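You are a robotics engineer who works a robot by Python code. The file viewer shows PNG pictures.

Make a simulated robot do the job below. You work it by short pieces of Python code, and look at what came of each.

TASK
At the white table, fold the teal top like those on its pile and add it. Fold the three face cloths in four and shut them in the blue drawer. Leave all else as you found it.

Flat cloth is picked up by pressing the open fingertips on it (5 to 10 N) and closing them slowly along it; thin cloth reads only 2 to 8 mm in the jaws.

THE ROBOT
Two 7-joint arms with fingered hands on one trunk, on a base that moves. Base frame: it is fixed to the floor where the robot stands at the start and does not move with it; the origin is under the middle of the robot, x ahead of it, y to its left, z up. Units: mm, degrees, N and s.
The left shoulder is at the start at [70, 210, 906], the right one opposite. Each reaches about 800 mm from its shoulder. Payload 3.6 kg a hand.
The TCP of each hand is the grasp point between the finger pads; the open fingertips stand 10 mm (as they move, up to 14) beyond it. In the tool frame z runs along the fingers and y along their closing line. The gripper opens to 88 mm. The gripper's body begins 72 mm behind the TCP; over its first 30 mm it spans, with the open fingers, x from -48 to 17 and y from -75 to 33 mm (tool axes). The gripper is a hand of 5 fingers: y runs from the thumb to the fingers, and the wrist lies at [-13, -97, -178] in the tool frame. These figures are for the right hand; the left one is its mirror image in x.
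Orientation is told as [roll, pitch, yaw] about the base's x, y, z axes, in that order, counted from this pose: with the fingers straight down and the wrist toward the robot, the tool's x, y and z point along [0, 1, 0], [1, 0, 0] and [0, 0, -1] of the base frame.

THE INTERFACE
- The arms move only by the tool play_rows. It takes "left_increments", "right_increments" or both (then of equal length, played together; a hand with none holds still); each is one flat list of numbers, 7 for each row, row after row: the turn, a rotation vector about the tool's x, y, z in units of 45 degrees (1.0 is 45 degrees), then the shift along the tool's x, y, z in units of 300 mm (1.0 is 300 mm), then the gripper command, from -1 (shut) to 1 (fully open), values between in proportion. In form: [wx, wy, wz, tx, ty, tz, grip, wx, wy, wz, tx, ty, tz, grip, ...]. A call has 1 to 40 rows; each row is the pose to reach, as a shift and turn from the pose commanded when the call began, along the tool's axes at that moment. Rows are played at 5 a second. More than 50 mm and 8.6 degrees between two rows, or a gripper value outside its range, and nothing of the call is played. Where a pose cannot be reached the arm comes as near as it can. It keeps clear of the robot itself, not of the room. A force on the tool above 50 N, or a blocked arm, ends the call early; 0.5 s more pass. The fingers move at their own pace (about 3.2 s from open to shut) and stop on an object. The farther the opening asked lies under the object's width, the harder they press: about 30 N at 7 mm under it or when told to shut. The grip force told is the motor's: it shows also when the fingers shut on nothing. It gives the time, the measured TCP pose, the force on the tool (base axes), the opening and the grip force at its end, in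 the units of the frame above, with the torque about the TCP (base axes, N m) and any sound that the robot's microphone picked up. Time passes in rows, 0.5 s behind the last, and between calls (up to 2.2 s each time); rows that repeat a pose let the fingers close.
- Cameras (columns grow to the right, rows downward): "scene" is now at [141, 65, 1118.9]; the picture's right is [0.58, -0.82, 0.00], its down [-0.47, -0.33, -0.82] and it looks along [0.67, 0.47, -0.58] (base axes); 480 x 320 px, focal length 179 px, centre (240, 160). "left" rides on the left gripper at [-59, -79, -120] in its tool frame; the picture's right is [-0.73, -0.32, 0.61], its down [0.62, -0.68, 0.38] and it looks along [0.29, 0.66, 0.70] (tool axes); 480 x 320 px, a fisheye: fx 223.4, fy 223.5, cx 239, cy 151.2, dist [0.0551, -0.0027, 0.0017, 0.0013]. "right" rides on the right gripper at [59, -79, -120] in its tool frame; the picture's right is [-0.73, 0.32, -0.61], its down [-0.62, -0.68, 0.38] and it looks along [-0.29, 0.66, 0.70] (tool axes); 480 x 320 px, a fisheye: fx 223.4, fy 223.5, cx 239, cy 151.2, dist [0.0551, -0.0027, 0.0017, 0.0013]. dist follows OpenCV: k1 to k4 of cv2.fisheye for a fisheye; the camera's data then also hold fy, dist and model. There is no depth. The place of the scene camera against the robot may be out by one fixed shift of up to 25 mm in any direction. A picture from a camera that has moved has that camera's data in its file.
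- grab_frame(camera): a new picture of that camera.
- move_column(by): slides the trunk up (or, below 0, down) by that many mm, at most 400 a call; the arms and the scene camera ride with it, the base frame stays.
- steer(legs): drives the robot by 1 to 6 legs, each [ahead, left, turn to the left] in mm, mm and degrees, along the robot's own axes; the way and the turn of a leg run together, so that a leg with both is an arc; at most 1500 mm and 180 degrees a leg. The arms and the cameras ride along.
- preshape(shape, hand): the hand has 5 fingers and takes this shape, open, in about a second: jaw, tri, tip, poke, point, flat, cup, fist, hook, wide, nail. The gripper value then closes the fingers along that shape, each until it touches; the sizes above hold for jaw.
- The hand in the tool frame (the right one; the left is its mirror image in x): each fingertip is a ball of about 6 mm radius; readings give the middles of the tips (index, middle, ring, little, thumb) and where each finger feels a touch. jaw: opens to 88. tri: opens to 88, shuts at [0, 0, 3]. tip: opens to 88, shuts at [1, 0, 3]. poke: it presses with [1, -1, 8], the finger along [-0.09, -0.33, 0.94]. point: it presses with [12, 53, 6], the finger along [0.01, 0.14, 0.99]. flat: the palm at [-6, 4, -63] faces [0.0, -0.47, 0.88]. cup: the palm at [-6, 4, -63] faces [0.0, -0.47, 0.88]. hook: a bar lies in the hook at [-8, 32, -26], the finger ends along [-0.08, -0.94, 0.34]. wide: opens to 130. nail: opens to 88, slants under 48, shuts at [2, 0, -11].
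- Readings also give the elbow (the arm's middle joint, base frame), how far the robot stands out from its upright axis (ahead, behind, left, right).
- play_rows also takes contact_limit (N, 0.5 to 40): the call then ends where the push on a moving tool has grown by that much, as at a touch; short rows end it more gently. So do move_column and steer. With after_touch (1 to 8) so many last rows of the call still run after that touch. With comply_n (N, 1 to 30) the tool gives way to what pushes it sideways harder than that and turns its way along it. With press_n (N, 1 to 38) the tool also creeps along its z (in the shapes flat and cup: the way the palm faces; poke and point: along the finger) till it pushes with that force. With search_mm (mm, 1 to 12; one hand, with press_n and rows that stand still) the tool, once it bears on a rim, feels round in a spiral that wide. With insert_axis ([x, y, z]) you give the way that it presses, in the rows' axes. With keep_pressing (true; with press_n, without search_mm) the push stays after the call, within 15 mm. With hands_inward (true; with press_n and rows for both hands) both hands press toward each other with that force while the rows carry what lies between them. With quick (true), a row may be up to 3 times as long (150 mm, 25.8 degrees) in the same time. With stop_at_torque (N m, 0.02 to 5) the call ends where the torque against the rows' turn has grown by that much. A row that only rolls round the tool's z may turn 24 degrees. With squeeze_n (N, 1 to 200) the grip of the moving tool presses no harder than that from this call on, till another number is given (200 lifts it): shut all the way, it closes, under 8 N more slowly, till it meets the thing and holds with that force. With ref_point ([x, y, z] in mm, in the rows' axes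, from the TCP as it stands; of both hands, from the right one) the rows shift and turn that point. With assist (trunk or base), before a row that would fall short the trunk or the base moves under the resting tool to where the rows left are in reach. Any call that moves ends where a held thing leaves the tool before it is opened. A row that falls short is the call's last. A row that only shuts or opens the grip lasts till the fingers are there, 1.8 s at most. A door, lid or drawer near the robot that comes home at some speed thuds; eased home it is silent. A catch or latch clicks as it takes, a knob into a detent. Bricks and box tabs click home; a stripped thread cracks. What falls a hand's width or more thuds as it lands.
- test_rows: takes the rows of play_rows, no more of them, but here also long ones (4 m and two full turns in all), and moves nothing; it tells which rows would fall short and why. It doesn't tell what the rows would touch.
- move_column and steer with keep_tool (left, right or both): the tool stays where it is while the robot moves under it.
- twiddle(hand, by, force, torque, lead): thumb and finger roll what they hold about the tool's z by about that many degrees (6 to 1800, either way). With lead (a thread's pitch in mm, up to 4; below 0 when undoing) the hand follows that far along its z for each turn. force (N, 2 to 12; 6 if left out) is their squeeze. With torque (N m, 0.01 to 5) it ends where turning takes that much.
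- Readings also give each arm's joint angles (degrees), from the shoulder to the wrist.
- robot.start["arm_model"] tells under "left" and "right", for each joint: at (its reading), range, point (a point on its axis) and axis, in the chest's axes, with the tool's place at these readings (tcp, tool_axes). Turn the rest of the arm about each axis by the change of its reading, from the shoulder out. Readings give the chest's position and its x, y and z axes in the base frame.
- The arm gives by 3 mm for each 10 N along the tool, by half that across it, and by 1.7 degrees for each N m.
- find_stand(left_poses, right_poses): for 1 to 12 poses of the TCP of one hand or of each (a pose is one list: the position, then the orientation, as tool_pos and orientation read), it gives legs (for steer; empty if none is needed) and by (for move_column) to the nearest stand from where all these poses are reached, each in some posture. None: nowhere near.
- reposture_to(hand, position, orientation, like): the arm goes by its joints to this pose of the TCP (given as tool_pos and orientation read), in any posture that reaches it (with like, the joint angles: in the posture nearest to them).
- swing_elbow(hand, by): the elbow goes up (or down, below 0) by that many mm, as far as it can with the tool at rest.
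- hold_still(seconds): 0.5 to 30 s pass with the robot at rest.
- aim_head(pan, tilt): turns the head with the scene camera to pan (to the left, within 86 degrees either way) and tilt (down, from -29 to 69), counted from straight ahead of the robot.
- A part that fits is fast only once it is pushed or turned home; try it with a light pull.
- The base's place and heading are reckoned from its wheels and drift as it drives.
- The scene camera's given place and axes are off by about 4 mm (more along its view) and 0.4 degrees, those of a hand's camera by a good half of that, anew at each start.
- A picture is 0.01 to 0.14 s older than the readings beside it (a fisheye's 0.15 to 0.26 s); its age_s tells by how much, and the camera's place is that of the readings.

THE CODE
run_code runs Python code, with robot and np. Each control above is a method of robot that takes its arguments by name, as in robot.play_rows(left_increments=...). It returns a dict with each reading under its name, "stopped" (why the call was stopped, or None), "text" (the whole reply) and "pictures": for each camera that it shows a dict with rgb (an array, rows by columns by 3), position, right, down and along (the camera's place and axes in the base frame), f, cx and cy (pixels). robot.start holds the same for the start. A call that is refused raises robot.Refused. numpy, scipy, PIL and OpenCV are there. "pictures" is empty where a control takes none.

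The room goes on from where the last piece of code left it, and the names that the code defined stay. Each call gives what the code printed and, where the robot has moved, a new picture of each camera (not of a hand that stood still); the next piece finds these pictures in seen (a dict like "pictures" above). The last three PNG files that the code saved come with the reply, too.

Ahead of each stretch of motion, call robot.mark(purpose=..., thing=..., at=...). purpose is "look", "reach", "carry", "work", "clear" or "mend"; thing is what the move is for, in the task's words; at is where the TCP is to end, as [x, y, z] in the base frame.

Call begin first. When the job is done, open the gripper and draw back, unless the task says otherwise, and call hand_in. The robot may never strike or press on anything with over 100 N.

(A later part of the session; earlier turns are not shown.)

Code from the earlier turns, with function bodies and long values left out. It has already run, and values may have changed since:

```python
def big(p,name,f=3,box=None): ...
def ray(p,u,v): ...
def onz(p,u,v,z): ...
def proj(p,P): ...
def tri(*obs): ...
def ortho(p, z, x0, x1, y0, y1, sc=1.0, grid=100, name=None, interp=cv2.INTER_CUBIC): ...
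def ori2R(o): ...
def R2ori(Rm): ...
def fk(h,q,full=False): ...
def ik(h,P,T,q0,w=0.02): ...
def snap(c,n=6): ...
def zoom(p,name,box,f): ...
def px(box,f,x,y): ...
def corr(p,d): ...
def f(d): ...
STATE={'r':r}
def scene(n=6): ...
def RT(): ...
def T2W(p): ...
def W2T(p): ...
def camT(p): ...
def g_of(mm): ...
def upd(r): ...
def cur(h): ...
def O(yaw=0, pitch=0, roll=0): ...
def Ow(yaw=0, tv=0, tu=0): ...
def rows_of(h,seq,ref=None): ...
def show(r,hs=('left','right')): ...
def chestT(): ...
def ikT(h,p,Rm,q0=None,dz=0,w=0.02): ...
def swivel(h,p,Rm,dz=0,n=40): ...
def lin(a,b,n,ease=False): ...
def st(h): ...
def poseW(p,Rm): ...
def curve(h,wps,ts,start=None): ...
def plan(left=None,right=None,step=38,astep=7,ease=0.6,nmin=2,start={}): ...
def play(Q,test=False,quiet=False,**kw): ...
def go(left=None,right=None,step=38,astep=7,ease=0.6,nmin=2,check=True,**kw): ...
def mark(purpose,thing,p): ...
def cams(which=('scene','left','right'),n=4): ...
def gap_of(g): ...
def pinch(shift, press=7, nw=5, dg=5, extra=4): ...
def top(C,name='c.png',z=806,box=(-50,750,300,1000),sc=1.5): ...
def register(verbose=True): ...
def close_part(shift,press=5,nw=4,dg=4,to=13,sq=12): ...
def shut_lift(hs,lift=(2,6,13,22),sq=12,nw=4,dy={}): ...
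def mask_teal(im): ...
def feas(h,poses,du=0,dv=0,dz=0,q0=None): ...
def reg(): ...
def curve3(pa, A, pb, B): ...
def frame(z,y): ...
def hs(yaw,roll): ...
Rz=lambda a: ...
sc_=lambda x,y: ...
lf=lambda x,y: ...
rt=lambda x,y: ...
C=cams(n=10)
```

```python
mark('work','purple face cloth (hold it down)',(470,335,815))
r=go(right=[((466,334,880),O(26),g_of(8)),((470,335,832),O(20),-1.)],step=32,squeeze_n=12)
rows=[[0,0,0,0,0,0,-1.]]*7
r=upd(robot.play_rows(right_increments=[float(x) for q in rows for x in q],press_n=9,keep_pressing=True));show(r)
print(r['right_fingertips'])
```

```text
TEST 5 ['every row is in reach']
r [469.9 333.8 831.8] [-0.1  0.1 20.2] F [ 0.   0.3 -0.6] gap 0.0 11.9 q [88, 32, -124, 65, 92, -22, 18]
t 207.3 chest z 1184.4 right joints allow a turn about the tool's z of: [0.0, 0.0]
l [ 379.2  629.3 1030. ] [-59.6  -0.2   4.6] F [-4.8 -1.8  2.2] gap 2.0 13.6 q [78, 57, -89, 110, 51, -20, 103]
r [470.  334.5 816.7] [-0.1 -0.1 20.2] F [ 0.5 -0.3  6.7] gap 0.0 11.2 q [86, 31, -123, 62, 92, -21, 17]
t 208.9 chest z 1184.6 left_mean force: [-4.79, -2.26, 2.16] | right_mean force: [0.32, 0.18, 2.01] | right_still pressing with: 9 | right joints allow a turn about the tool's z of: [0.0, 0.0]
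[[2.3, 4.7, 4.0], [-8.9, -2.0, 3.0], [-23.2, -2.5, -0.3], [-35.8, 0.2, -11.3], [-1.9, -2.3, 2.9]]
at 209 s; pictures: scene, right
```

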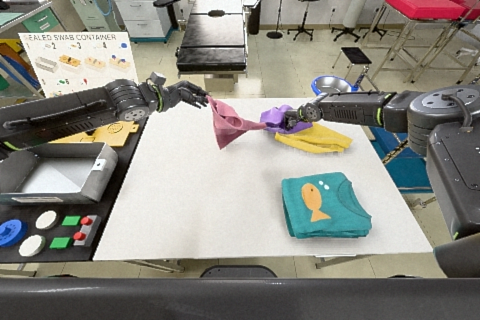

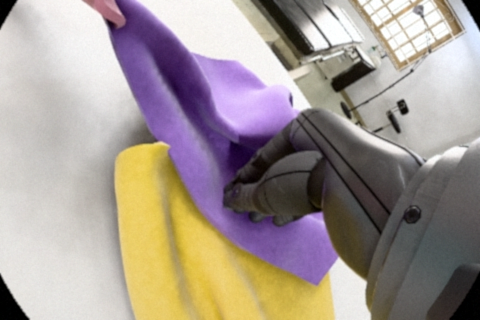

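```python
mark('work','pink face cloth (draw it free)',(362,680,1120))
r=go(left=[((362,680,1120),hs(5,-60),-1.)],step=14,contact_limit=10);show(r,['right'])
print(r['left_fingertips'])
C=cams()
zoom(C['scene'],'a.png',(160,30,360,180),6)
zoom(C['left'],'b.png',(160,130,400,320),5)
zoom(C['right'],'c.png',(0,0,320,240),4)
```

```text
TEST 8 ['every row is in reach']
STOPPED: stopped in row 4 (left hand): the force on the tool changed by as much as was asked; the commanded pose now lies on the row's line, as far along as the tool got
l [ 372.2  647.7 1064.6] [-59.6   0.1   4.7] F [-4.1 -7.4 -2.1] gap 0.0 13.9 q [85, 61, -91, 113, 62, -22, 96]
t 211.8 chest z 1184.5 right_still pressing with: 9 | left joints allow a turn about the tool's z of: [120.0, -120.0] | stopped in row 4 (left hand): the force on the tool changed by as much as was asked; the commanded pose now lies on the row's line, as far along as the tool got
STOPPED: stopped in row 4 (left hand): the force on the tool changed by as much as was asked; the commanded pose now lies on the row's line, as far along as the tool got
r [470.3 336.7 817.1] [ 0.2 -0.1 20.2] F [-1.8  5.1  9.8] gap 0.0 12.3 q [86, 30, -123, 62, 92, -21, 17]
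t 211.8 chest z 1184.5 right_still pressing with: 9 | left joints allow a turn about the tool's z of: [120.0, -120.0] | stopped in row 4 (left hand): the force on the tool changed by as much as was asked; the commanded pose now lies on the row's line, as far along as the tool got
[[-6.9, 8.9, 4.7], [8.7, 2.2, 1.3], [22.6, 0.7, -0.1], [36.3, 2.5, -10.6], [-1.4, 0.5, -0.3]]
at 213 s; pictures: scene, left, a.png, b.png, c.png
```

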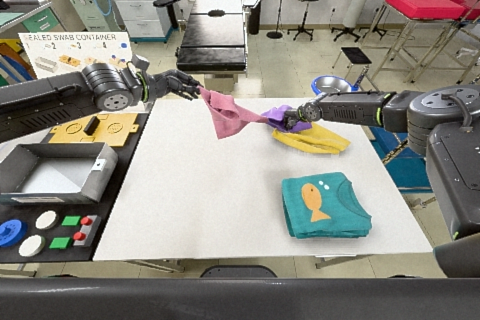

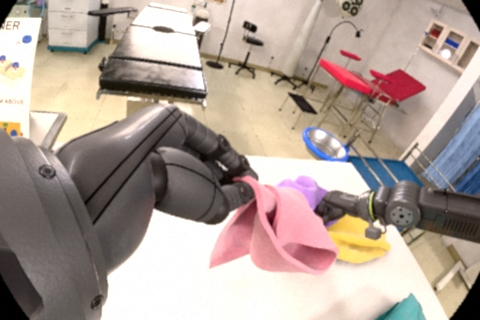

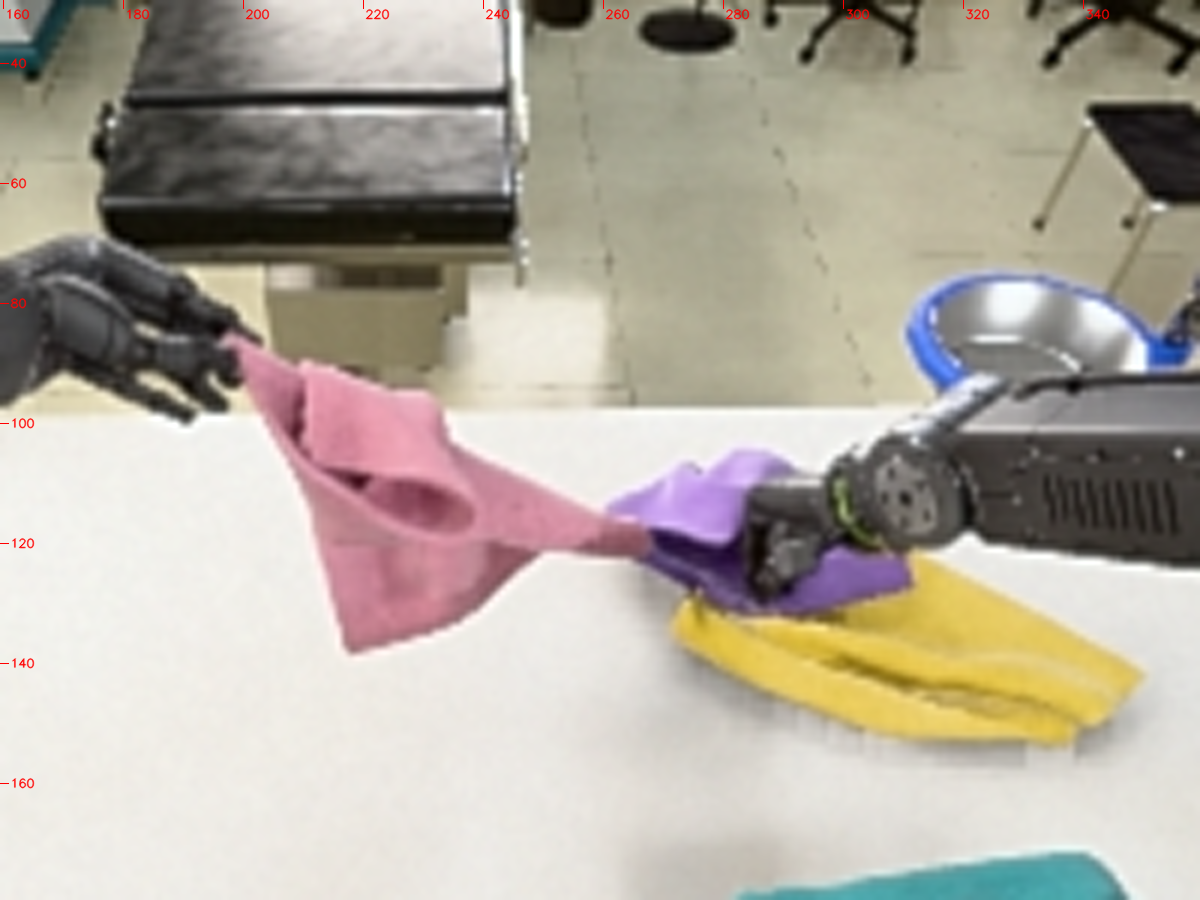

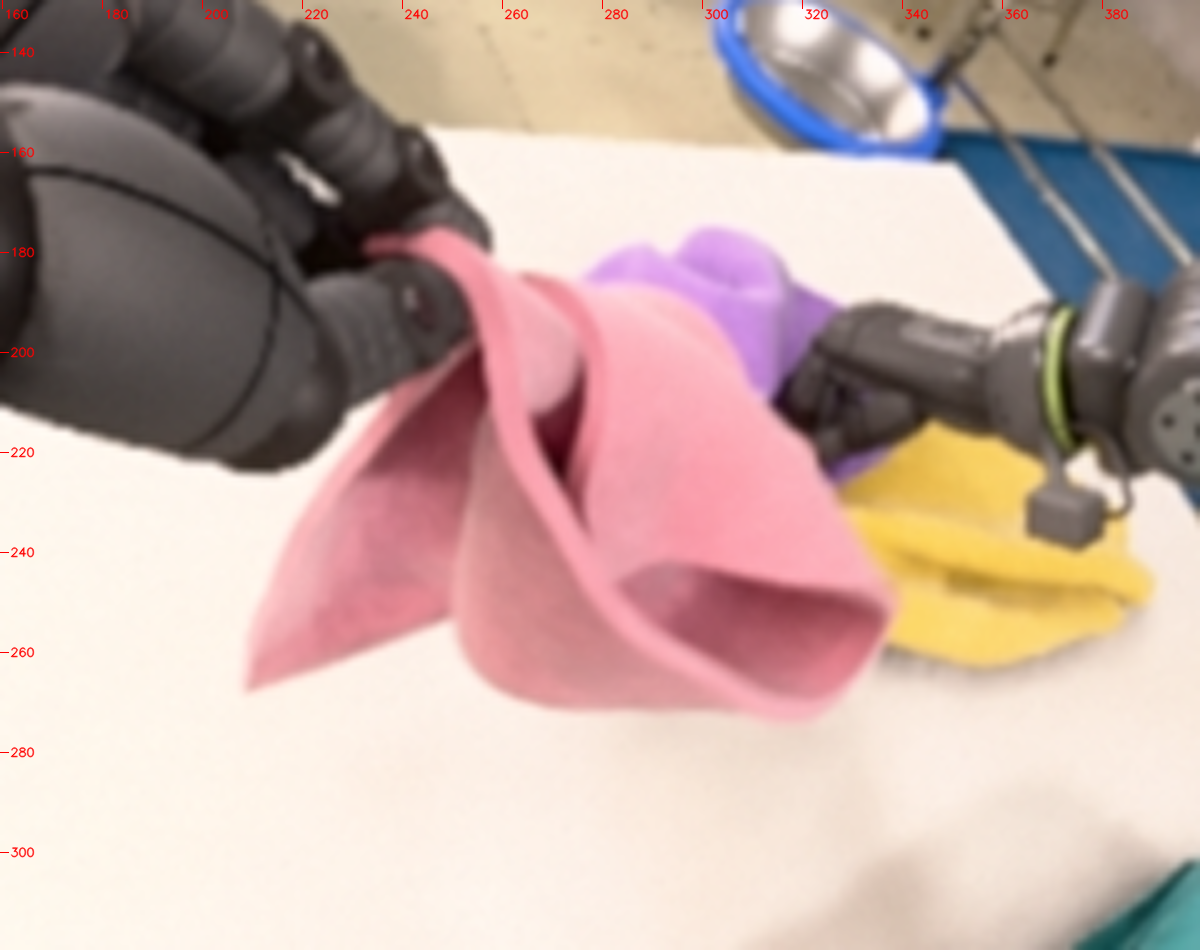

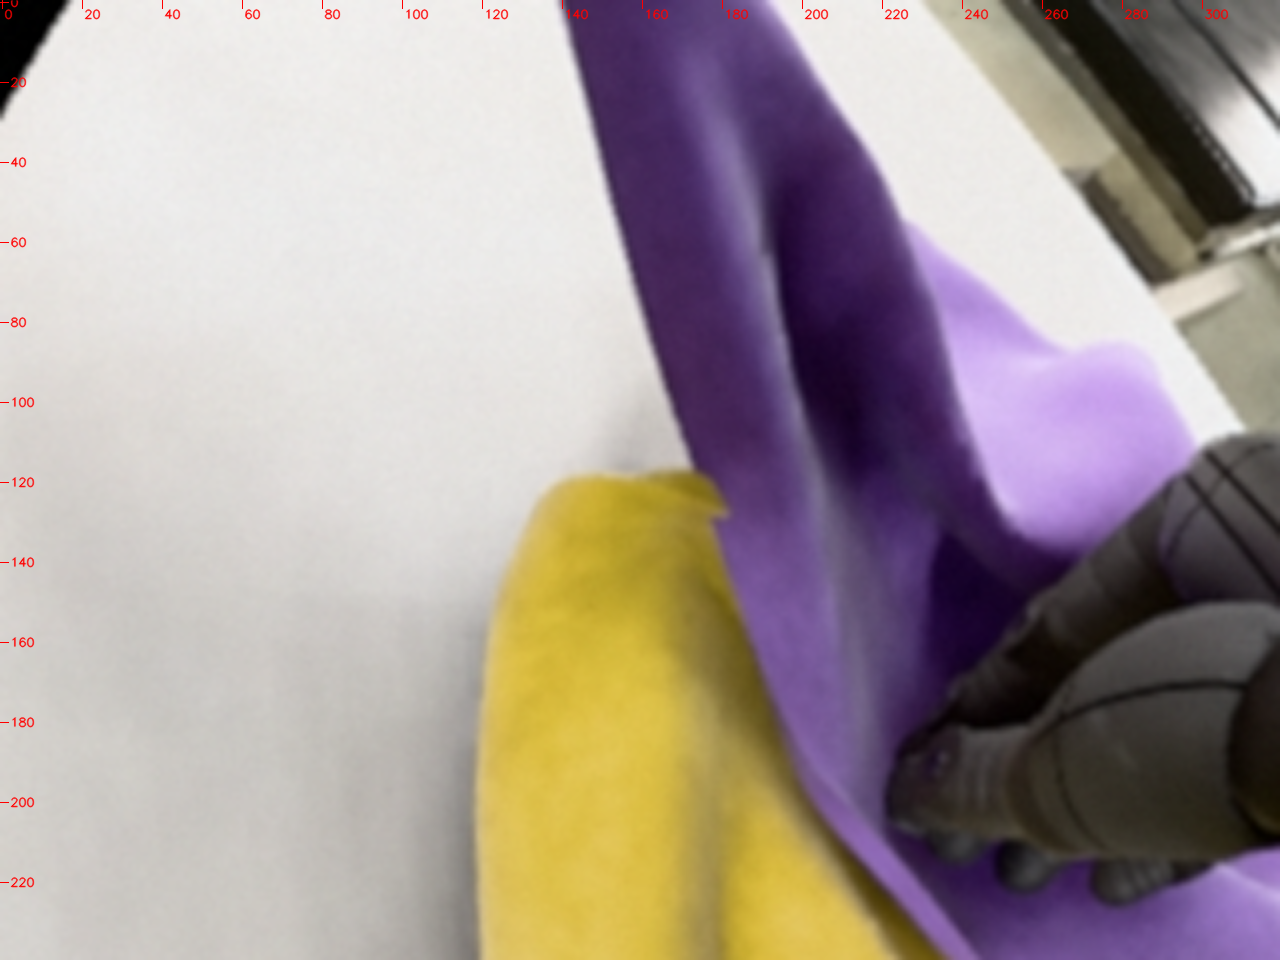

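```python
r=go(left=[((362,690,1110),hs(5,-60),-1.)],step=10,contact_limit=8);show(r,['right'])
print(r['left_fingertips'])
C=cams()
zoom(C['scene'],'a.png',(160,30,360,180),6)
zoom(C['left'],'b.png',(160,130,400,320),5)
zoom(C['right'],'c.png',(0,0,320,240),4)
```

```text
TEST 7 ['every row is in reach']
STOPPED: stopped in row 3 (left hand): the force on the tool changed by as much as was asked; the commanded pose now lies on the row's line, as far along as the tool got
l [ 370.5  652.6 1068.6] [-59.6   0.2   4.7] F [-3.7 -8.3 -4.5] gap 0.0 13.9 q [86, 62, -92, 114, 64, -22, 94]
t 214.4 chest z 1184.5 right_still pressing with: 9 | left joints allow a turn about the tool's z of: [110.0, -130.0] | stopped in row 3 (left hand): the force on the tool changed by as much as was asked; the commanded pose now lies on the row's line, as far along as the tool got
STOPPED: stopped in row 3 (left hand): the force on the tool changed by as much as was asked; the commanded pose now lies on the row's line, as far along as the tool got
r [470.3 337.8 817.7] [ 0.2 -0.1 20.2] F [-1.6  5.9  9.5] gap 0.0 11.6 q [86, 30, -123, 62, 92, -21, 17]
t 214.4 chest z 1184.5 right_still pressing with: 9 | left joints allow a turn about the tool's z of: [110.0, -130.0] | stopped in row 3 (left hand): the force on the tool changed by as much as was asked; the commanded pose now lies on the row's line, as far along as the tool got
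[[-7.8, 10.0, 4.6], [8.9, 3.4, 2.5], [22.6, 0.7, -0.1], [36.3, 2.5, -10.6], [-1.7, 2.8, -0.2]]
at 215 s; pictures: scene, left, a.png, b.png, c.png
```

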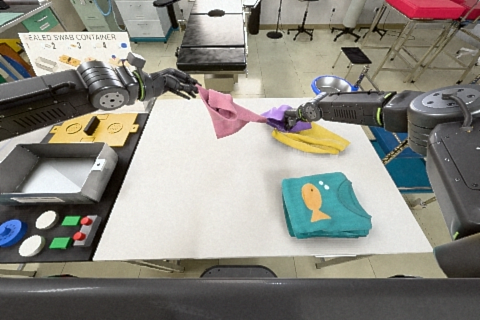

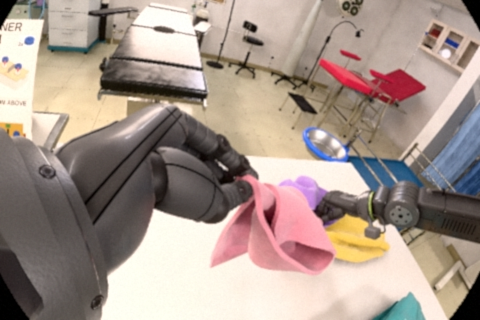

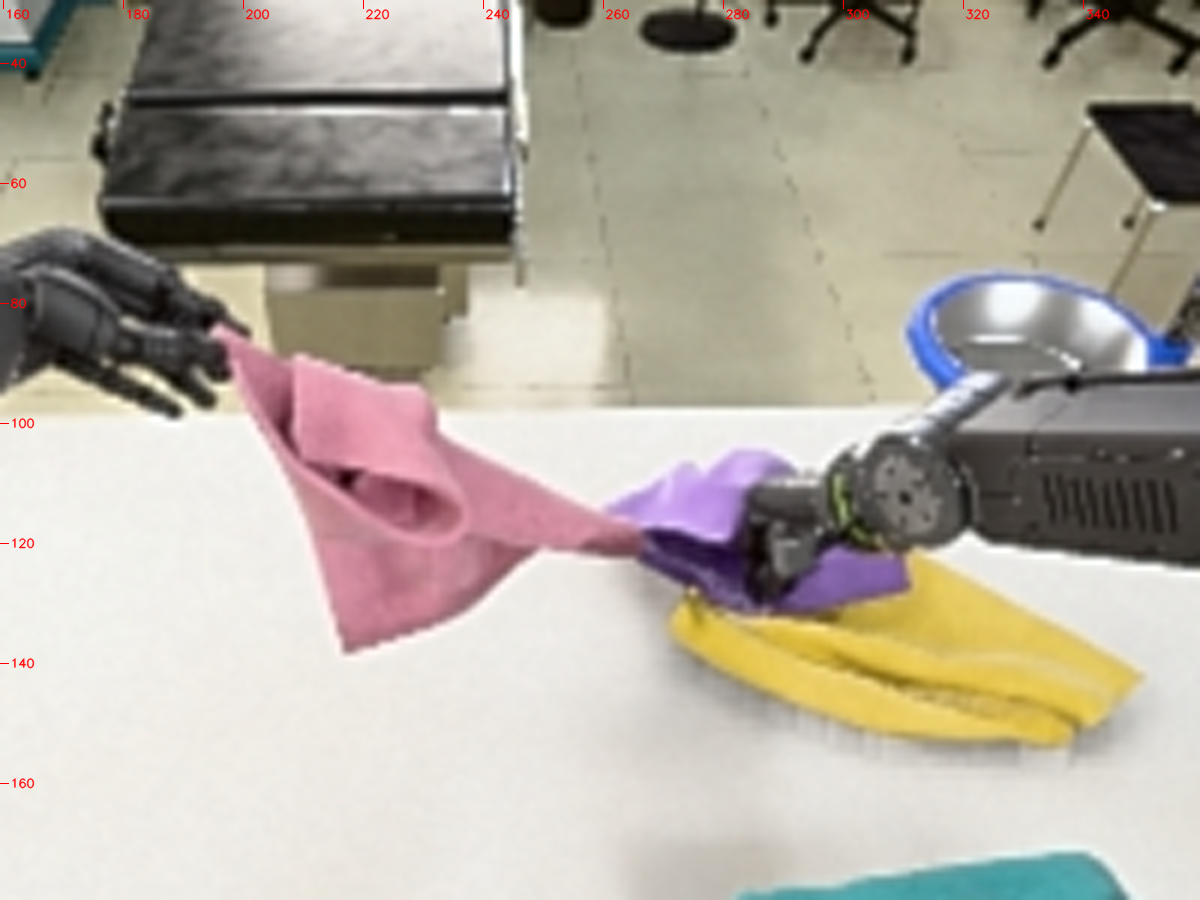

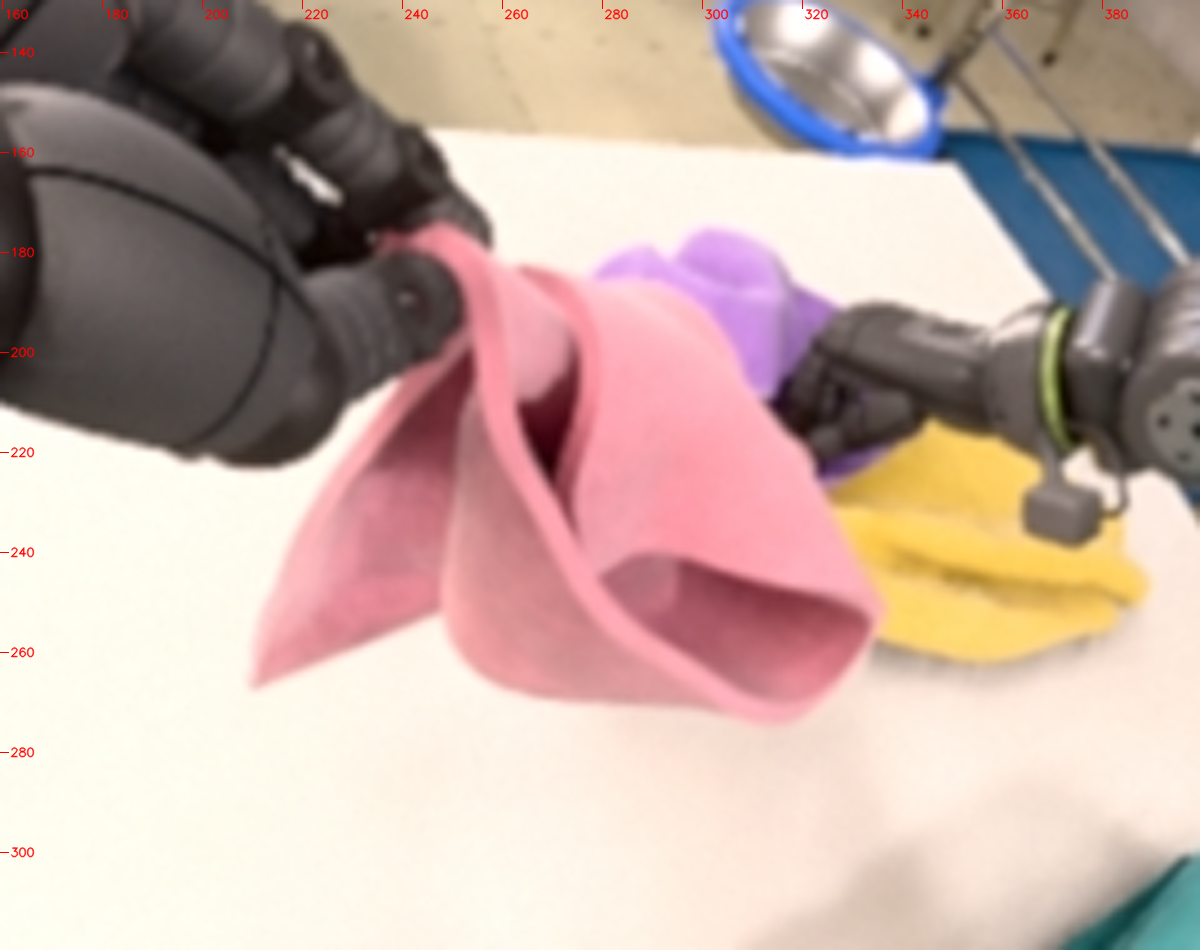

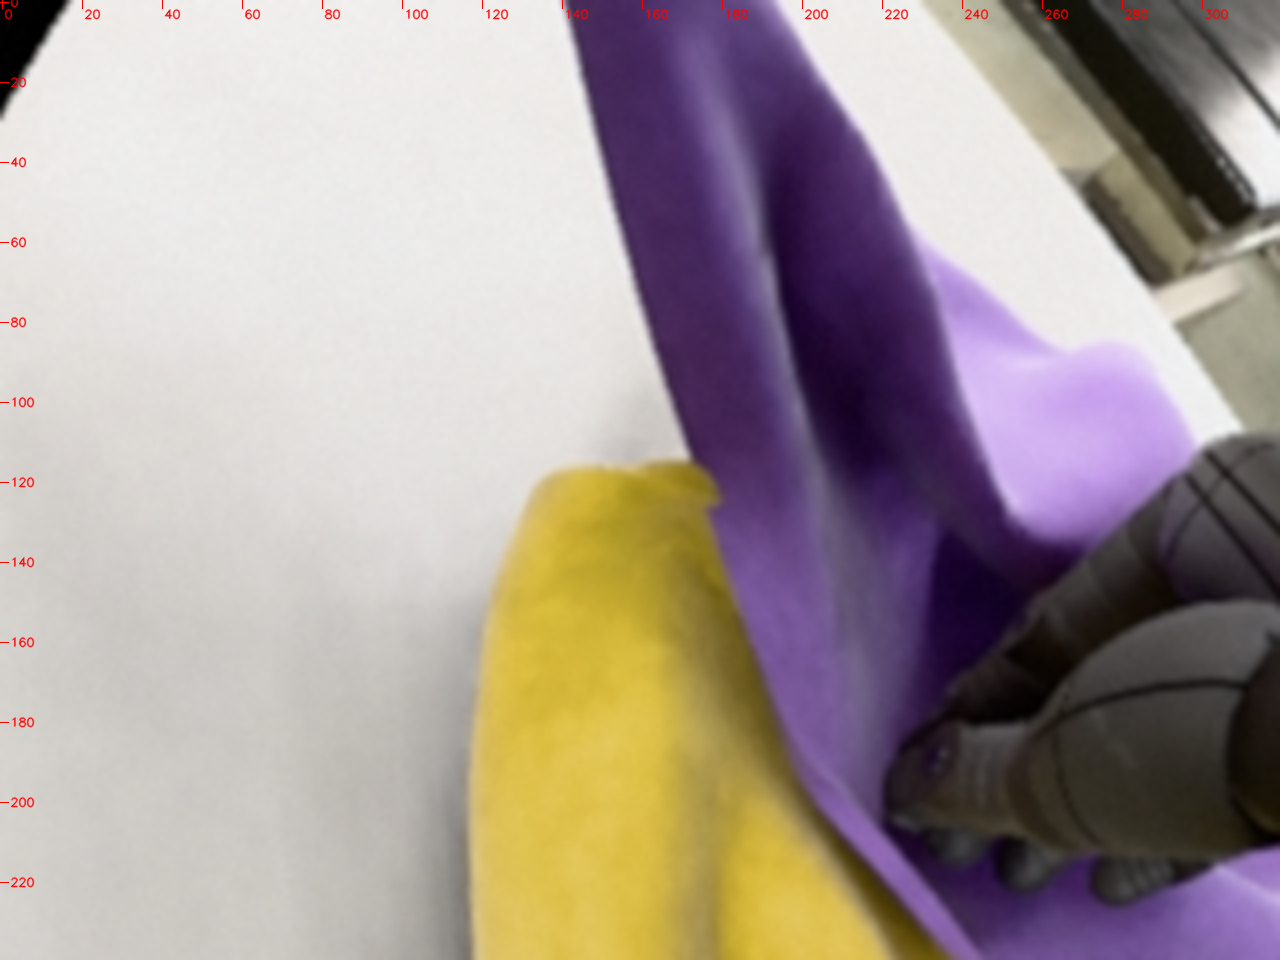

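```python
F0=np.array([-4.8,-1.8,2.2])
p,Rm=cur('left');d=np.array([-100,315,251.]);d/=np.linalg.norm(d)
last=0
for i in range(6):
    p=cur('left')[0]
    Q={'left':[(p+d*6,hs(5,-60),-1.),(p+d*12,hs(5,-60),-1.)]}
    r=play(Q,quiet=True)
    Fl=np.array(r['left_wrist_force'])@RT()-F0;Fr=np.array(r['right_wrist_force'])@RT()
    t=-Fl@d
    print(i,cur('left')[0],'T',round(t,1),Fl.round(1),'R',cur('right')[0],Fr.round(1),r['left_finger_gap'],r['left_fingertips'][4],r['stopped'])
    if r['stopped'] or t<last-4 or t>26: break
    last=t
C=cams()
zoom(C['scene'],'a.png',(160,30,360,180),6)
zoom(C['left'],'b.png',(160,130,400,320),5)
zoom(C['right'],'c.png',(0,0,320,240),4)
```

```text
0 [ 368.6  657.8 1074.2] T 17.5 [  3.4 -13.1 -11.1] R [470.6 336.8 817.8] [-2.2  7.9 10.8] 0.0 [-1.7, 2.8, -0.2] None
1 [ 365.1  671.2 1084. ] T 6.6 [ 1.3 -4.4 -4.9] R [470.1 336.  817.6] [-0.7  4.6  7.6] 0.2 [-1.7, 2.8, -0.2] None
at 217 s; pictures: scene, left, a.png, b.png, c.png
```

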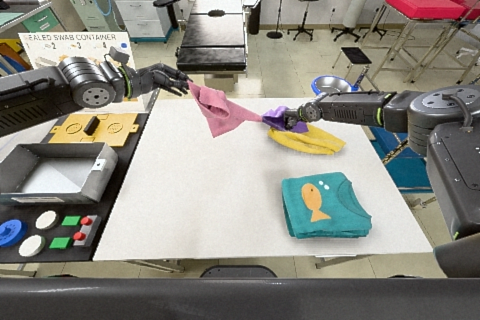

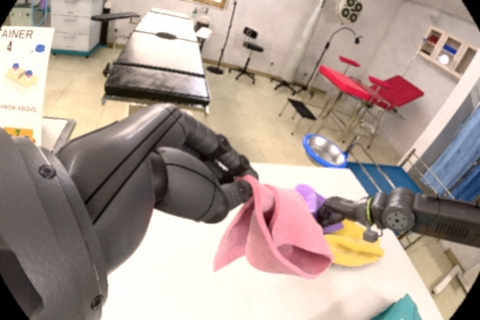

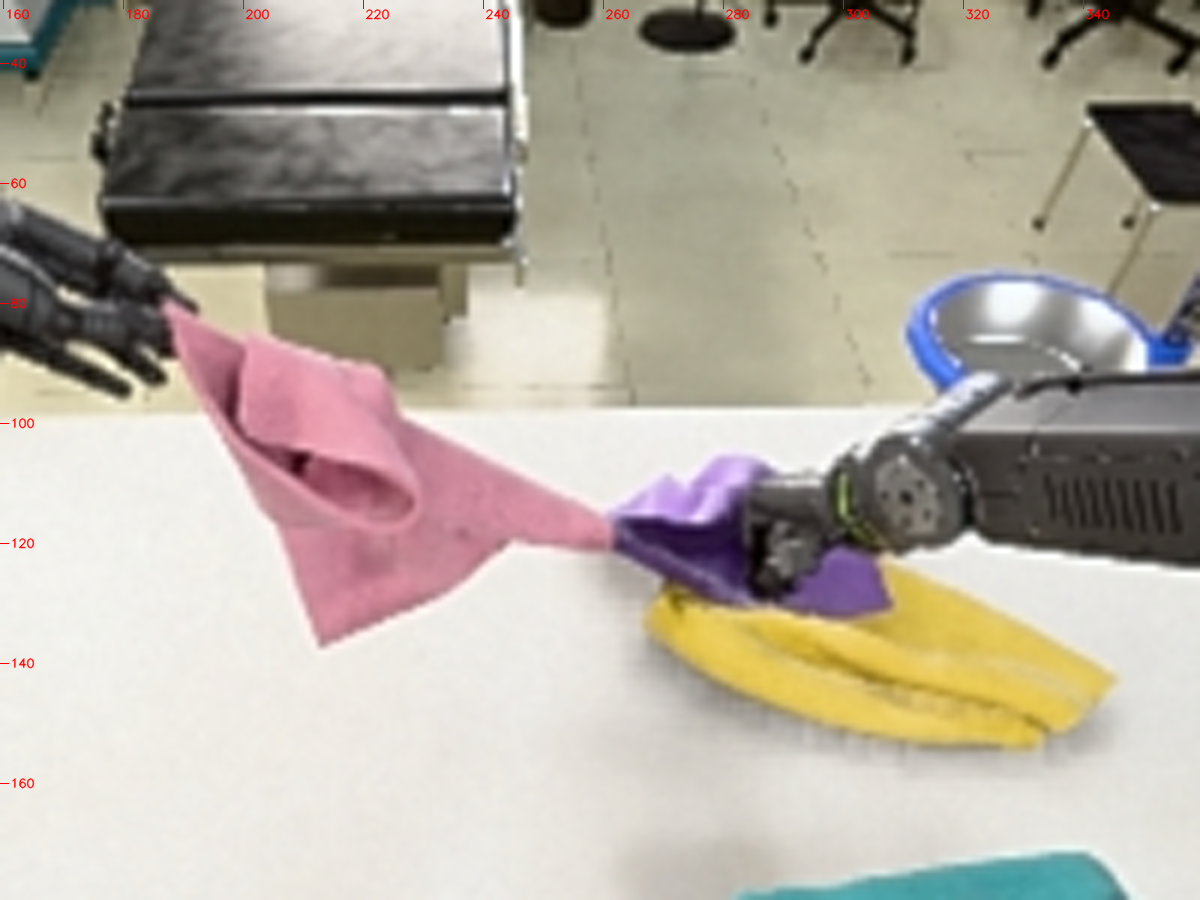

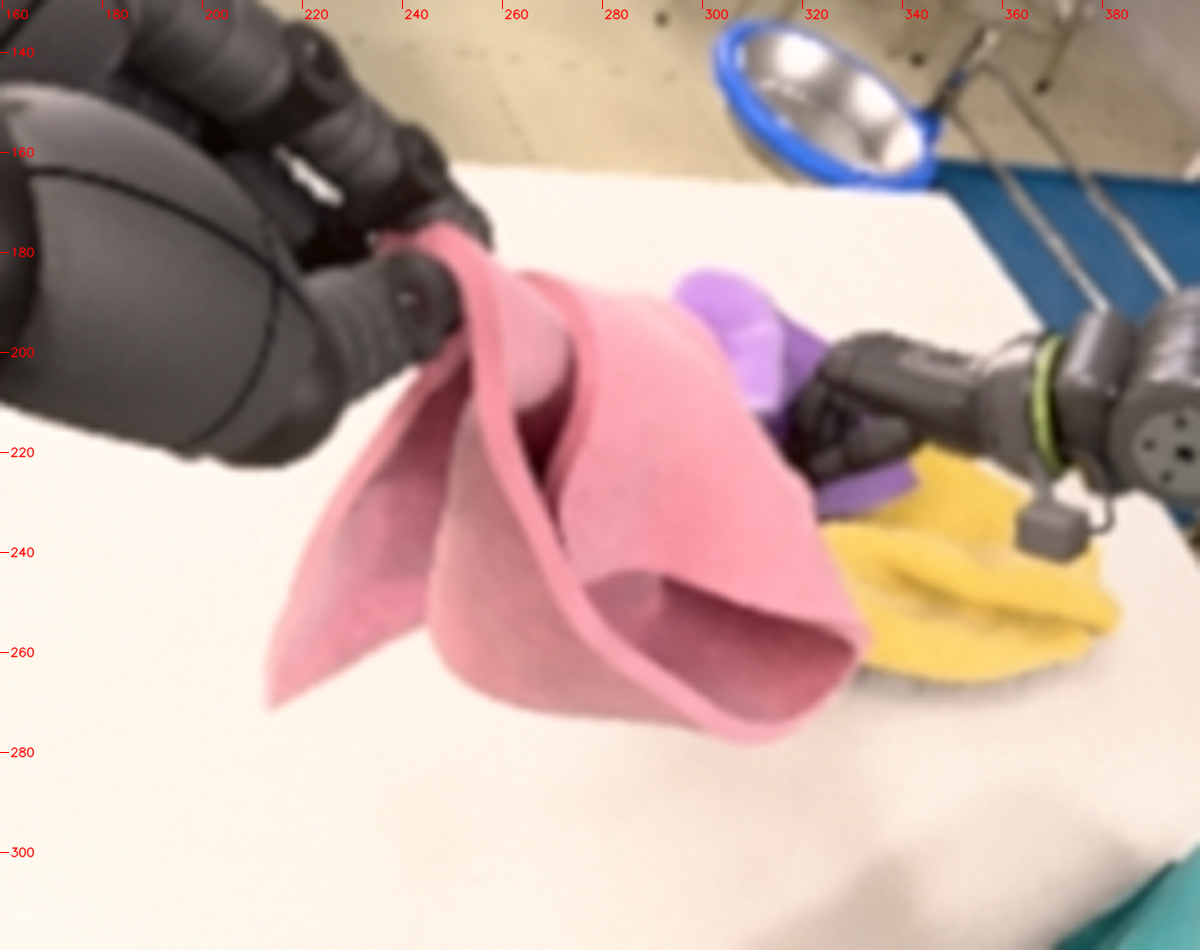

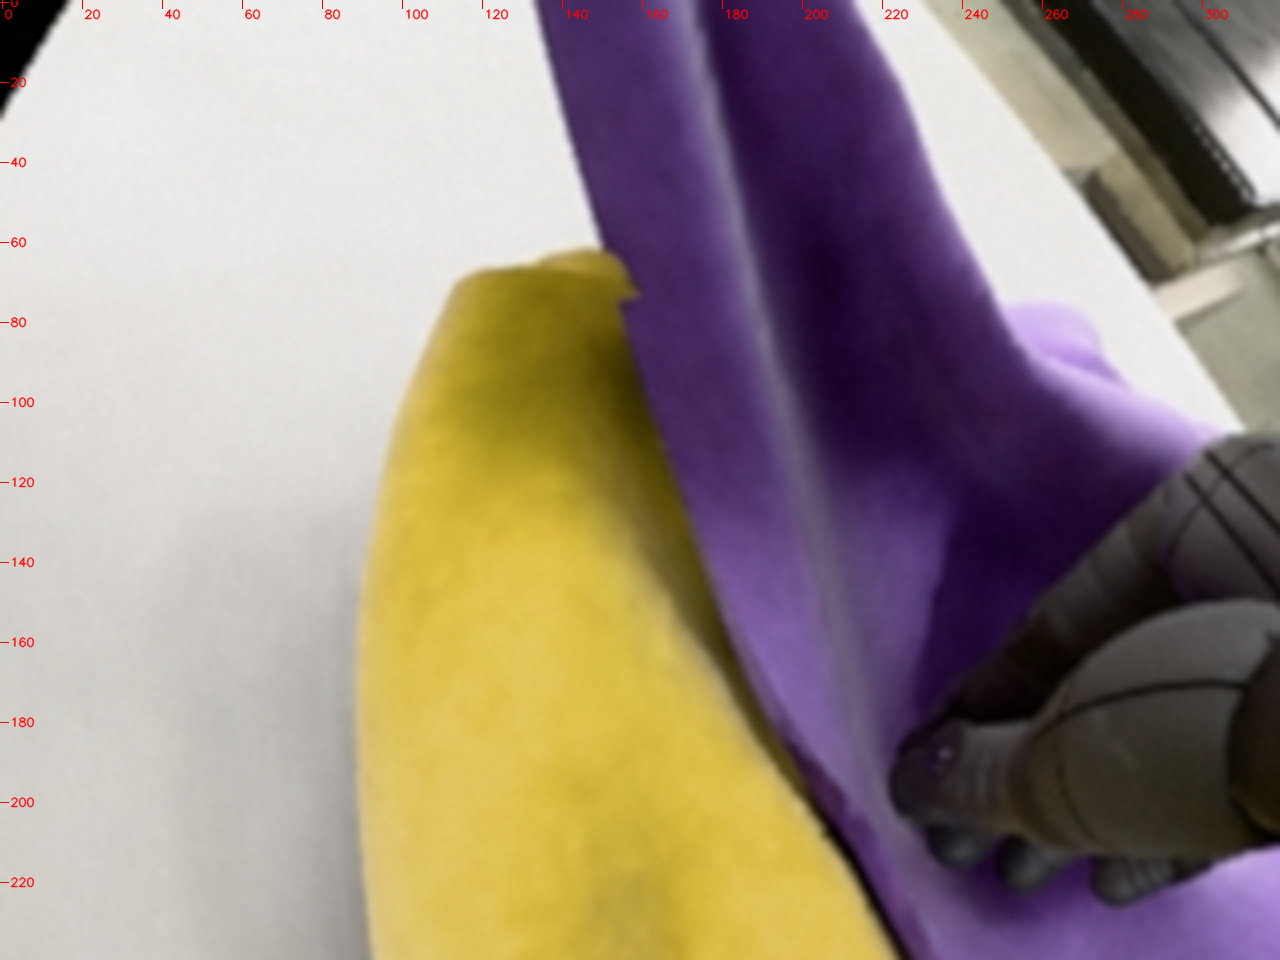

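```python
mark('mend','pink and purple face cloths (caught in each other)',(505,410,930))
r=go(right=[((472,335,880),O(18,-8),g_of(10)),((488,370,928),O(14,-26),g_of(25)),((505,410,930),O(10,-38),g_of(36))],step=32)
C=cams(n=8)
zoom(C['scene'],'a.png',(160,30,360,180),6)
zoom(C['right'],'c.png',(0,0,320,240),4)
```

```text
TEST 8 ['every row is in reach']
r [504.6 408.6 925.8] [ -0.4 -37.7  10.2] F [-1.2  0.4  0.8] gap 35.3 0.1 q [64, 37, -83, 85, -9, -37, 87]
t 219.6 chest z 1184.6 right joints allow a turn about the tool's z of: [90.0, -160.0]
at 221 s; pictures: scene, right, a.png, c.png
```

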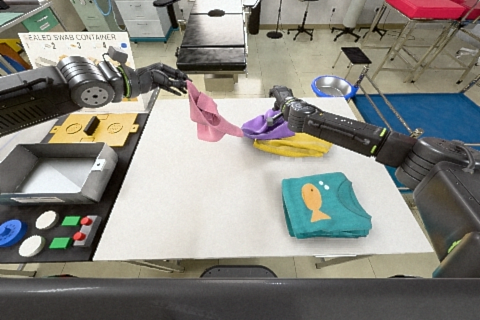

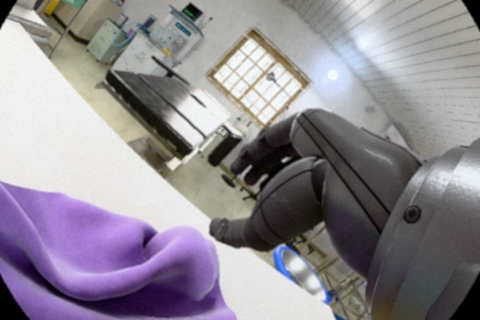

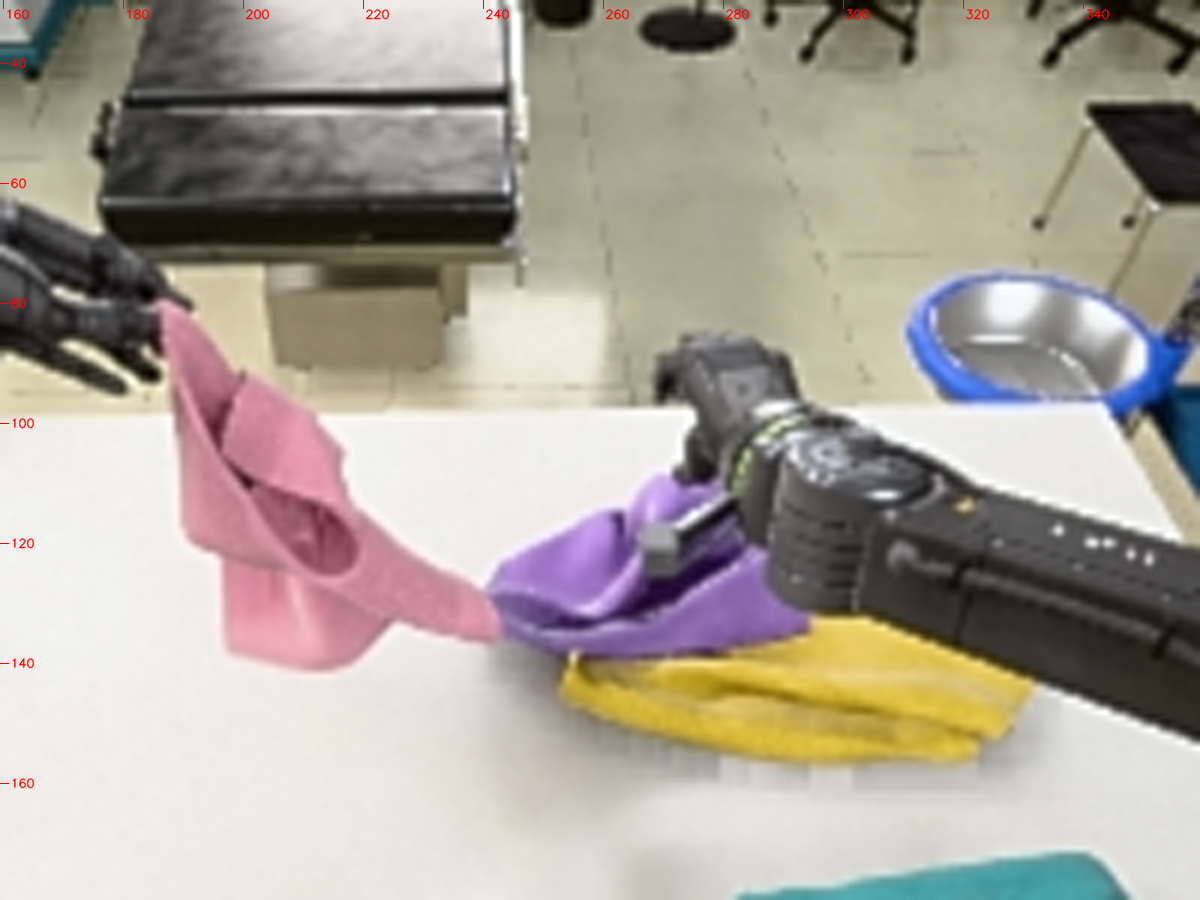

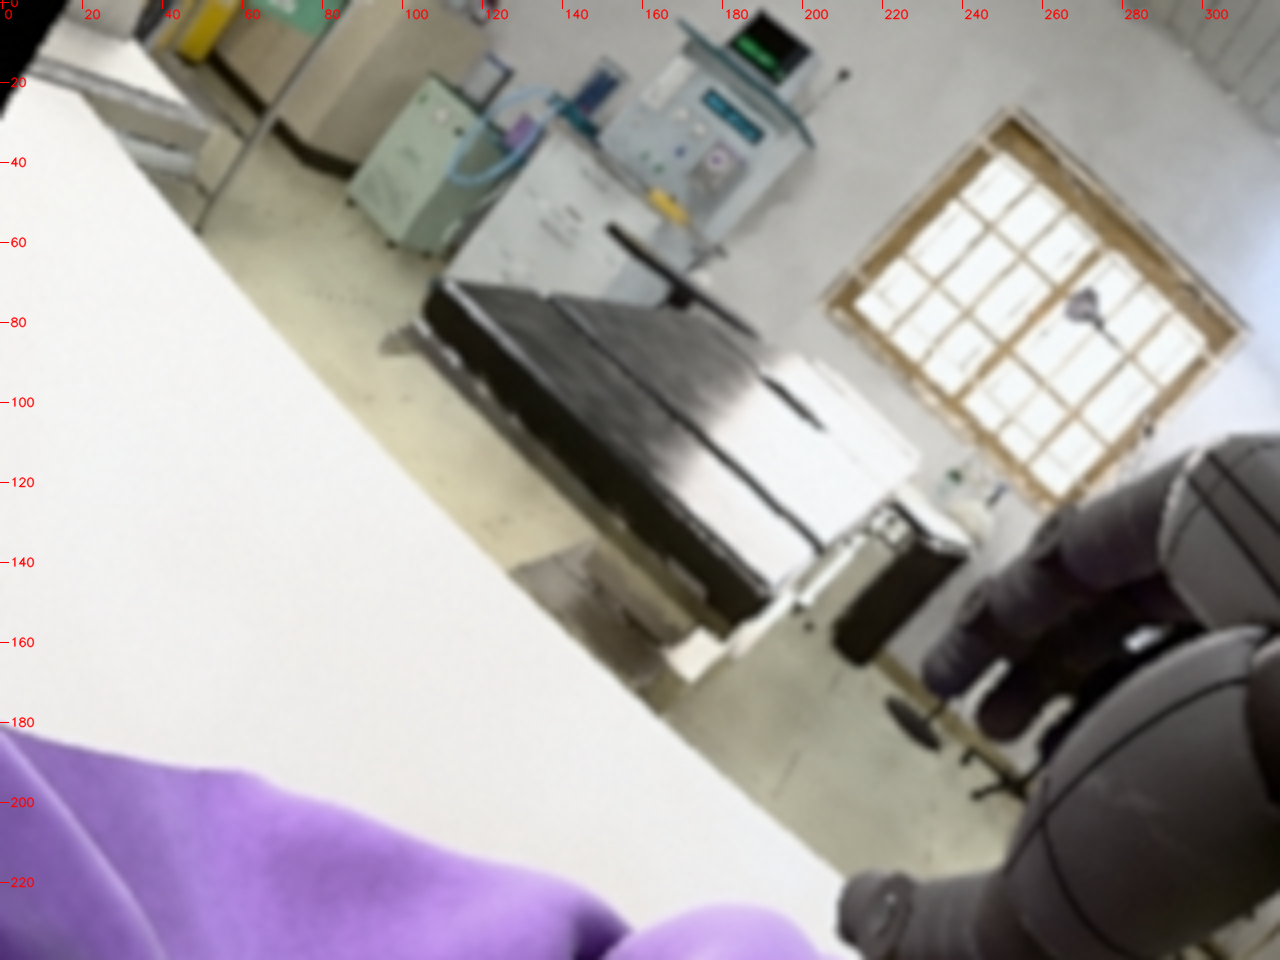

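```python
o,d=ray(C['scene'],242,133);pl=cur('left')[0]
for z in (840,850,860,870,880,890):
    X=o+d*(z-o[2])/d[2];print(X.round(0),np.linalg.norm(X-pl).round(0),proj(C['left'],X).round(0))
zoom(C['left'],'b.png',(180,150,420,320),5)
zoom(C['scene'],'a.png',(180,70,310,165),10)
```

```text
[428. 522. 840.] 295.0 [263. 247.]
[418. 523. 850.] 284.0 [266. 249.]
[409. 523. 860.] 274.0 [270. 252.]
[399. 524. 870.] 264.0 [274. 254.]
[390. 524. 880.] 255.0 [278. 256.]
[380. 524. 890.] 246.0 [283. 259.]
at 221 s; pictures: b.png, a.png
```

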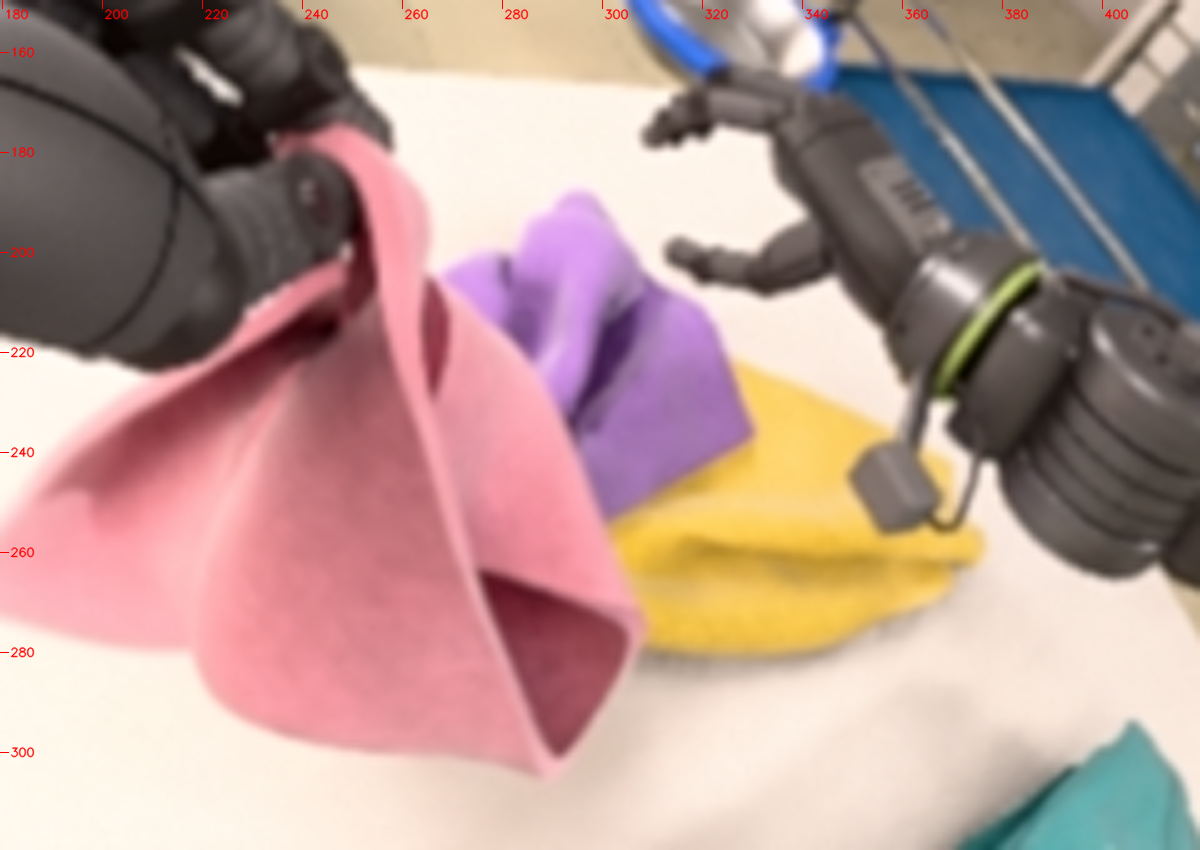

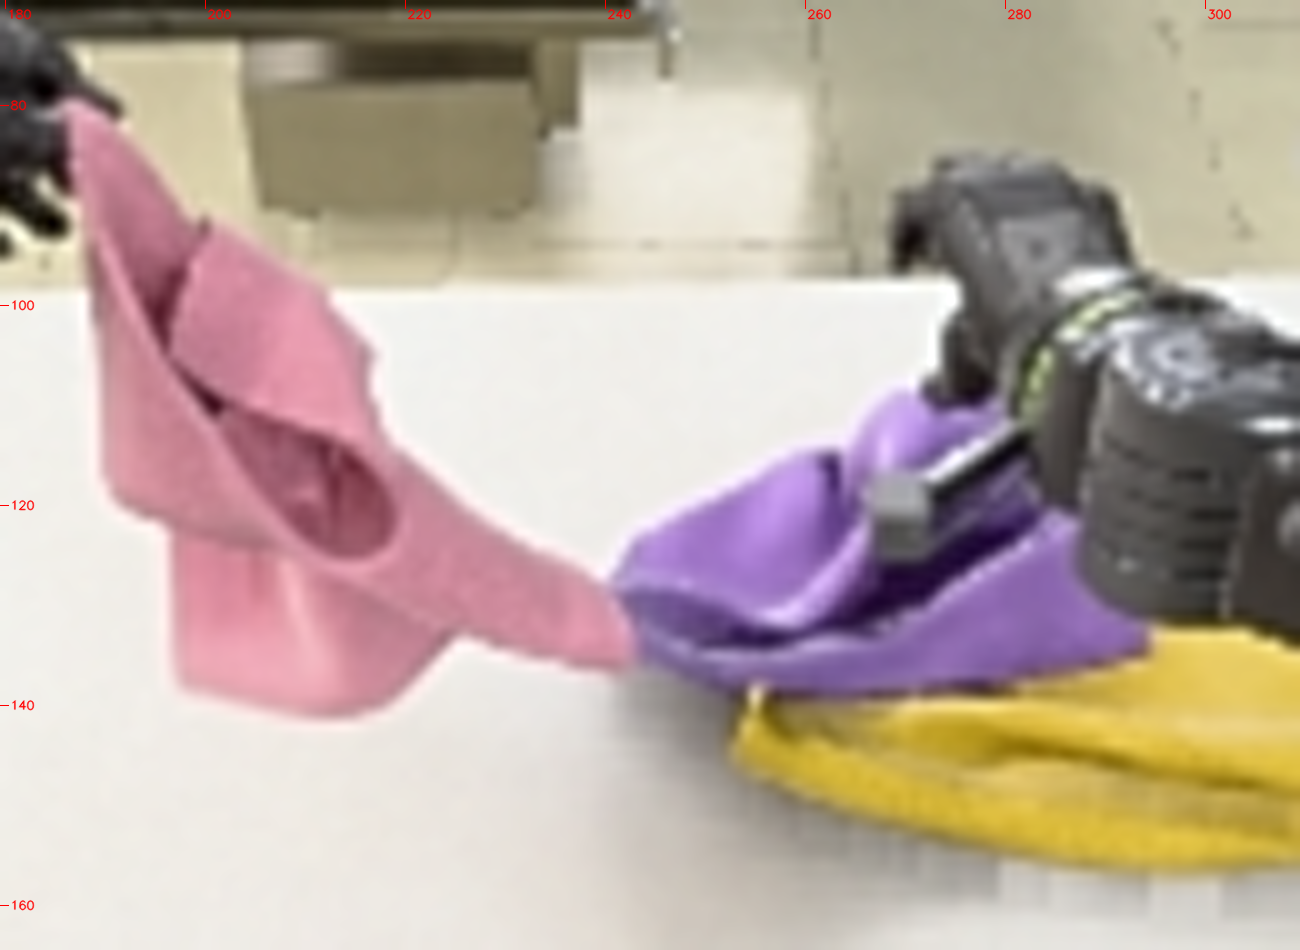

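```python
mark('mend','purple face cloth (grip beside the snag)',(428,480,893))
r=go(right=[((462,450,925),Ow(14,-18,8),g_of(48)),((428,478,895),Ow(18,0,15),g_of(62))],step=30)
C=cams(n=10)
zoom(C['scene'],'a.png',(180,70,310,165),10)
zoom(C['right'],'c.png',(60,20,300,260),5)
print(proj(C['right'],np.array([410,523,858.])))
```

```text
TEST 6 ['every row is in reach']
r [428.5 478.7 895.2] [14.5 -5.  17.2] F [ 0.3  0.5 -0.5] gap 60.7 0.0 q [80, 34, -99, 85, 61, -34, 52]
t 222.7 chest z 1184.9 right joints allow a turn about the tool's z of: [110.0, -10.0]
[158.3 187.6]
at 223 s; pictures: scene, right, a.png, c.png
```

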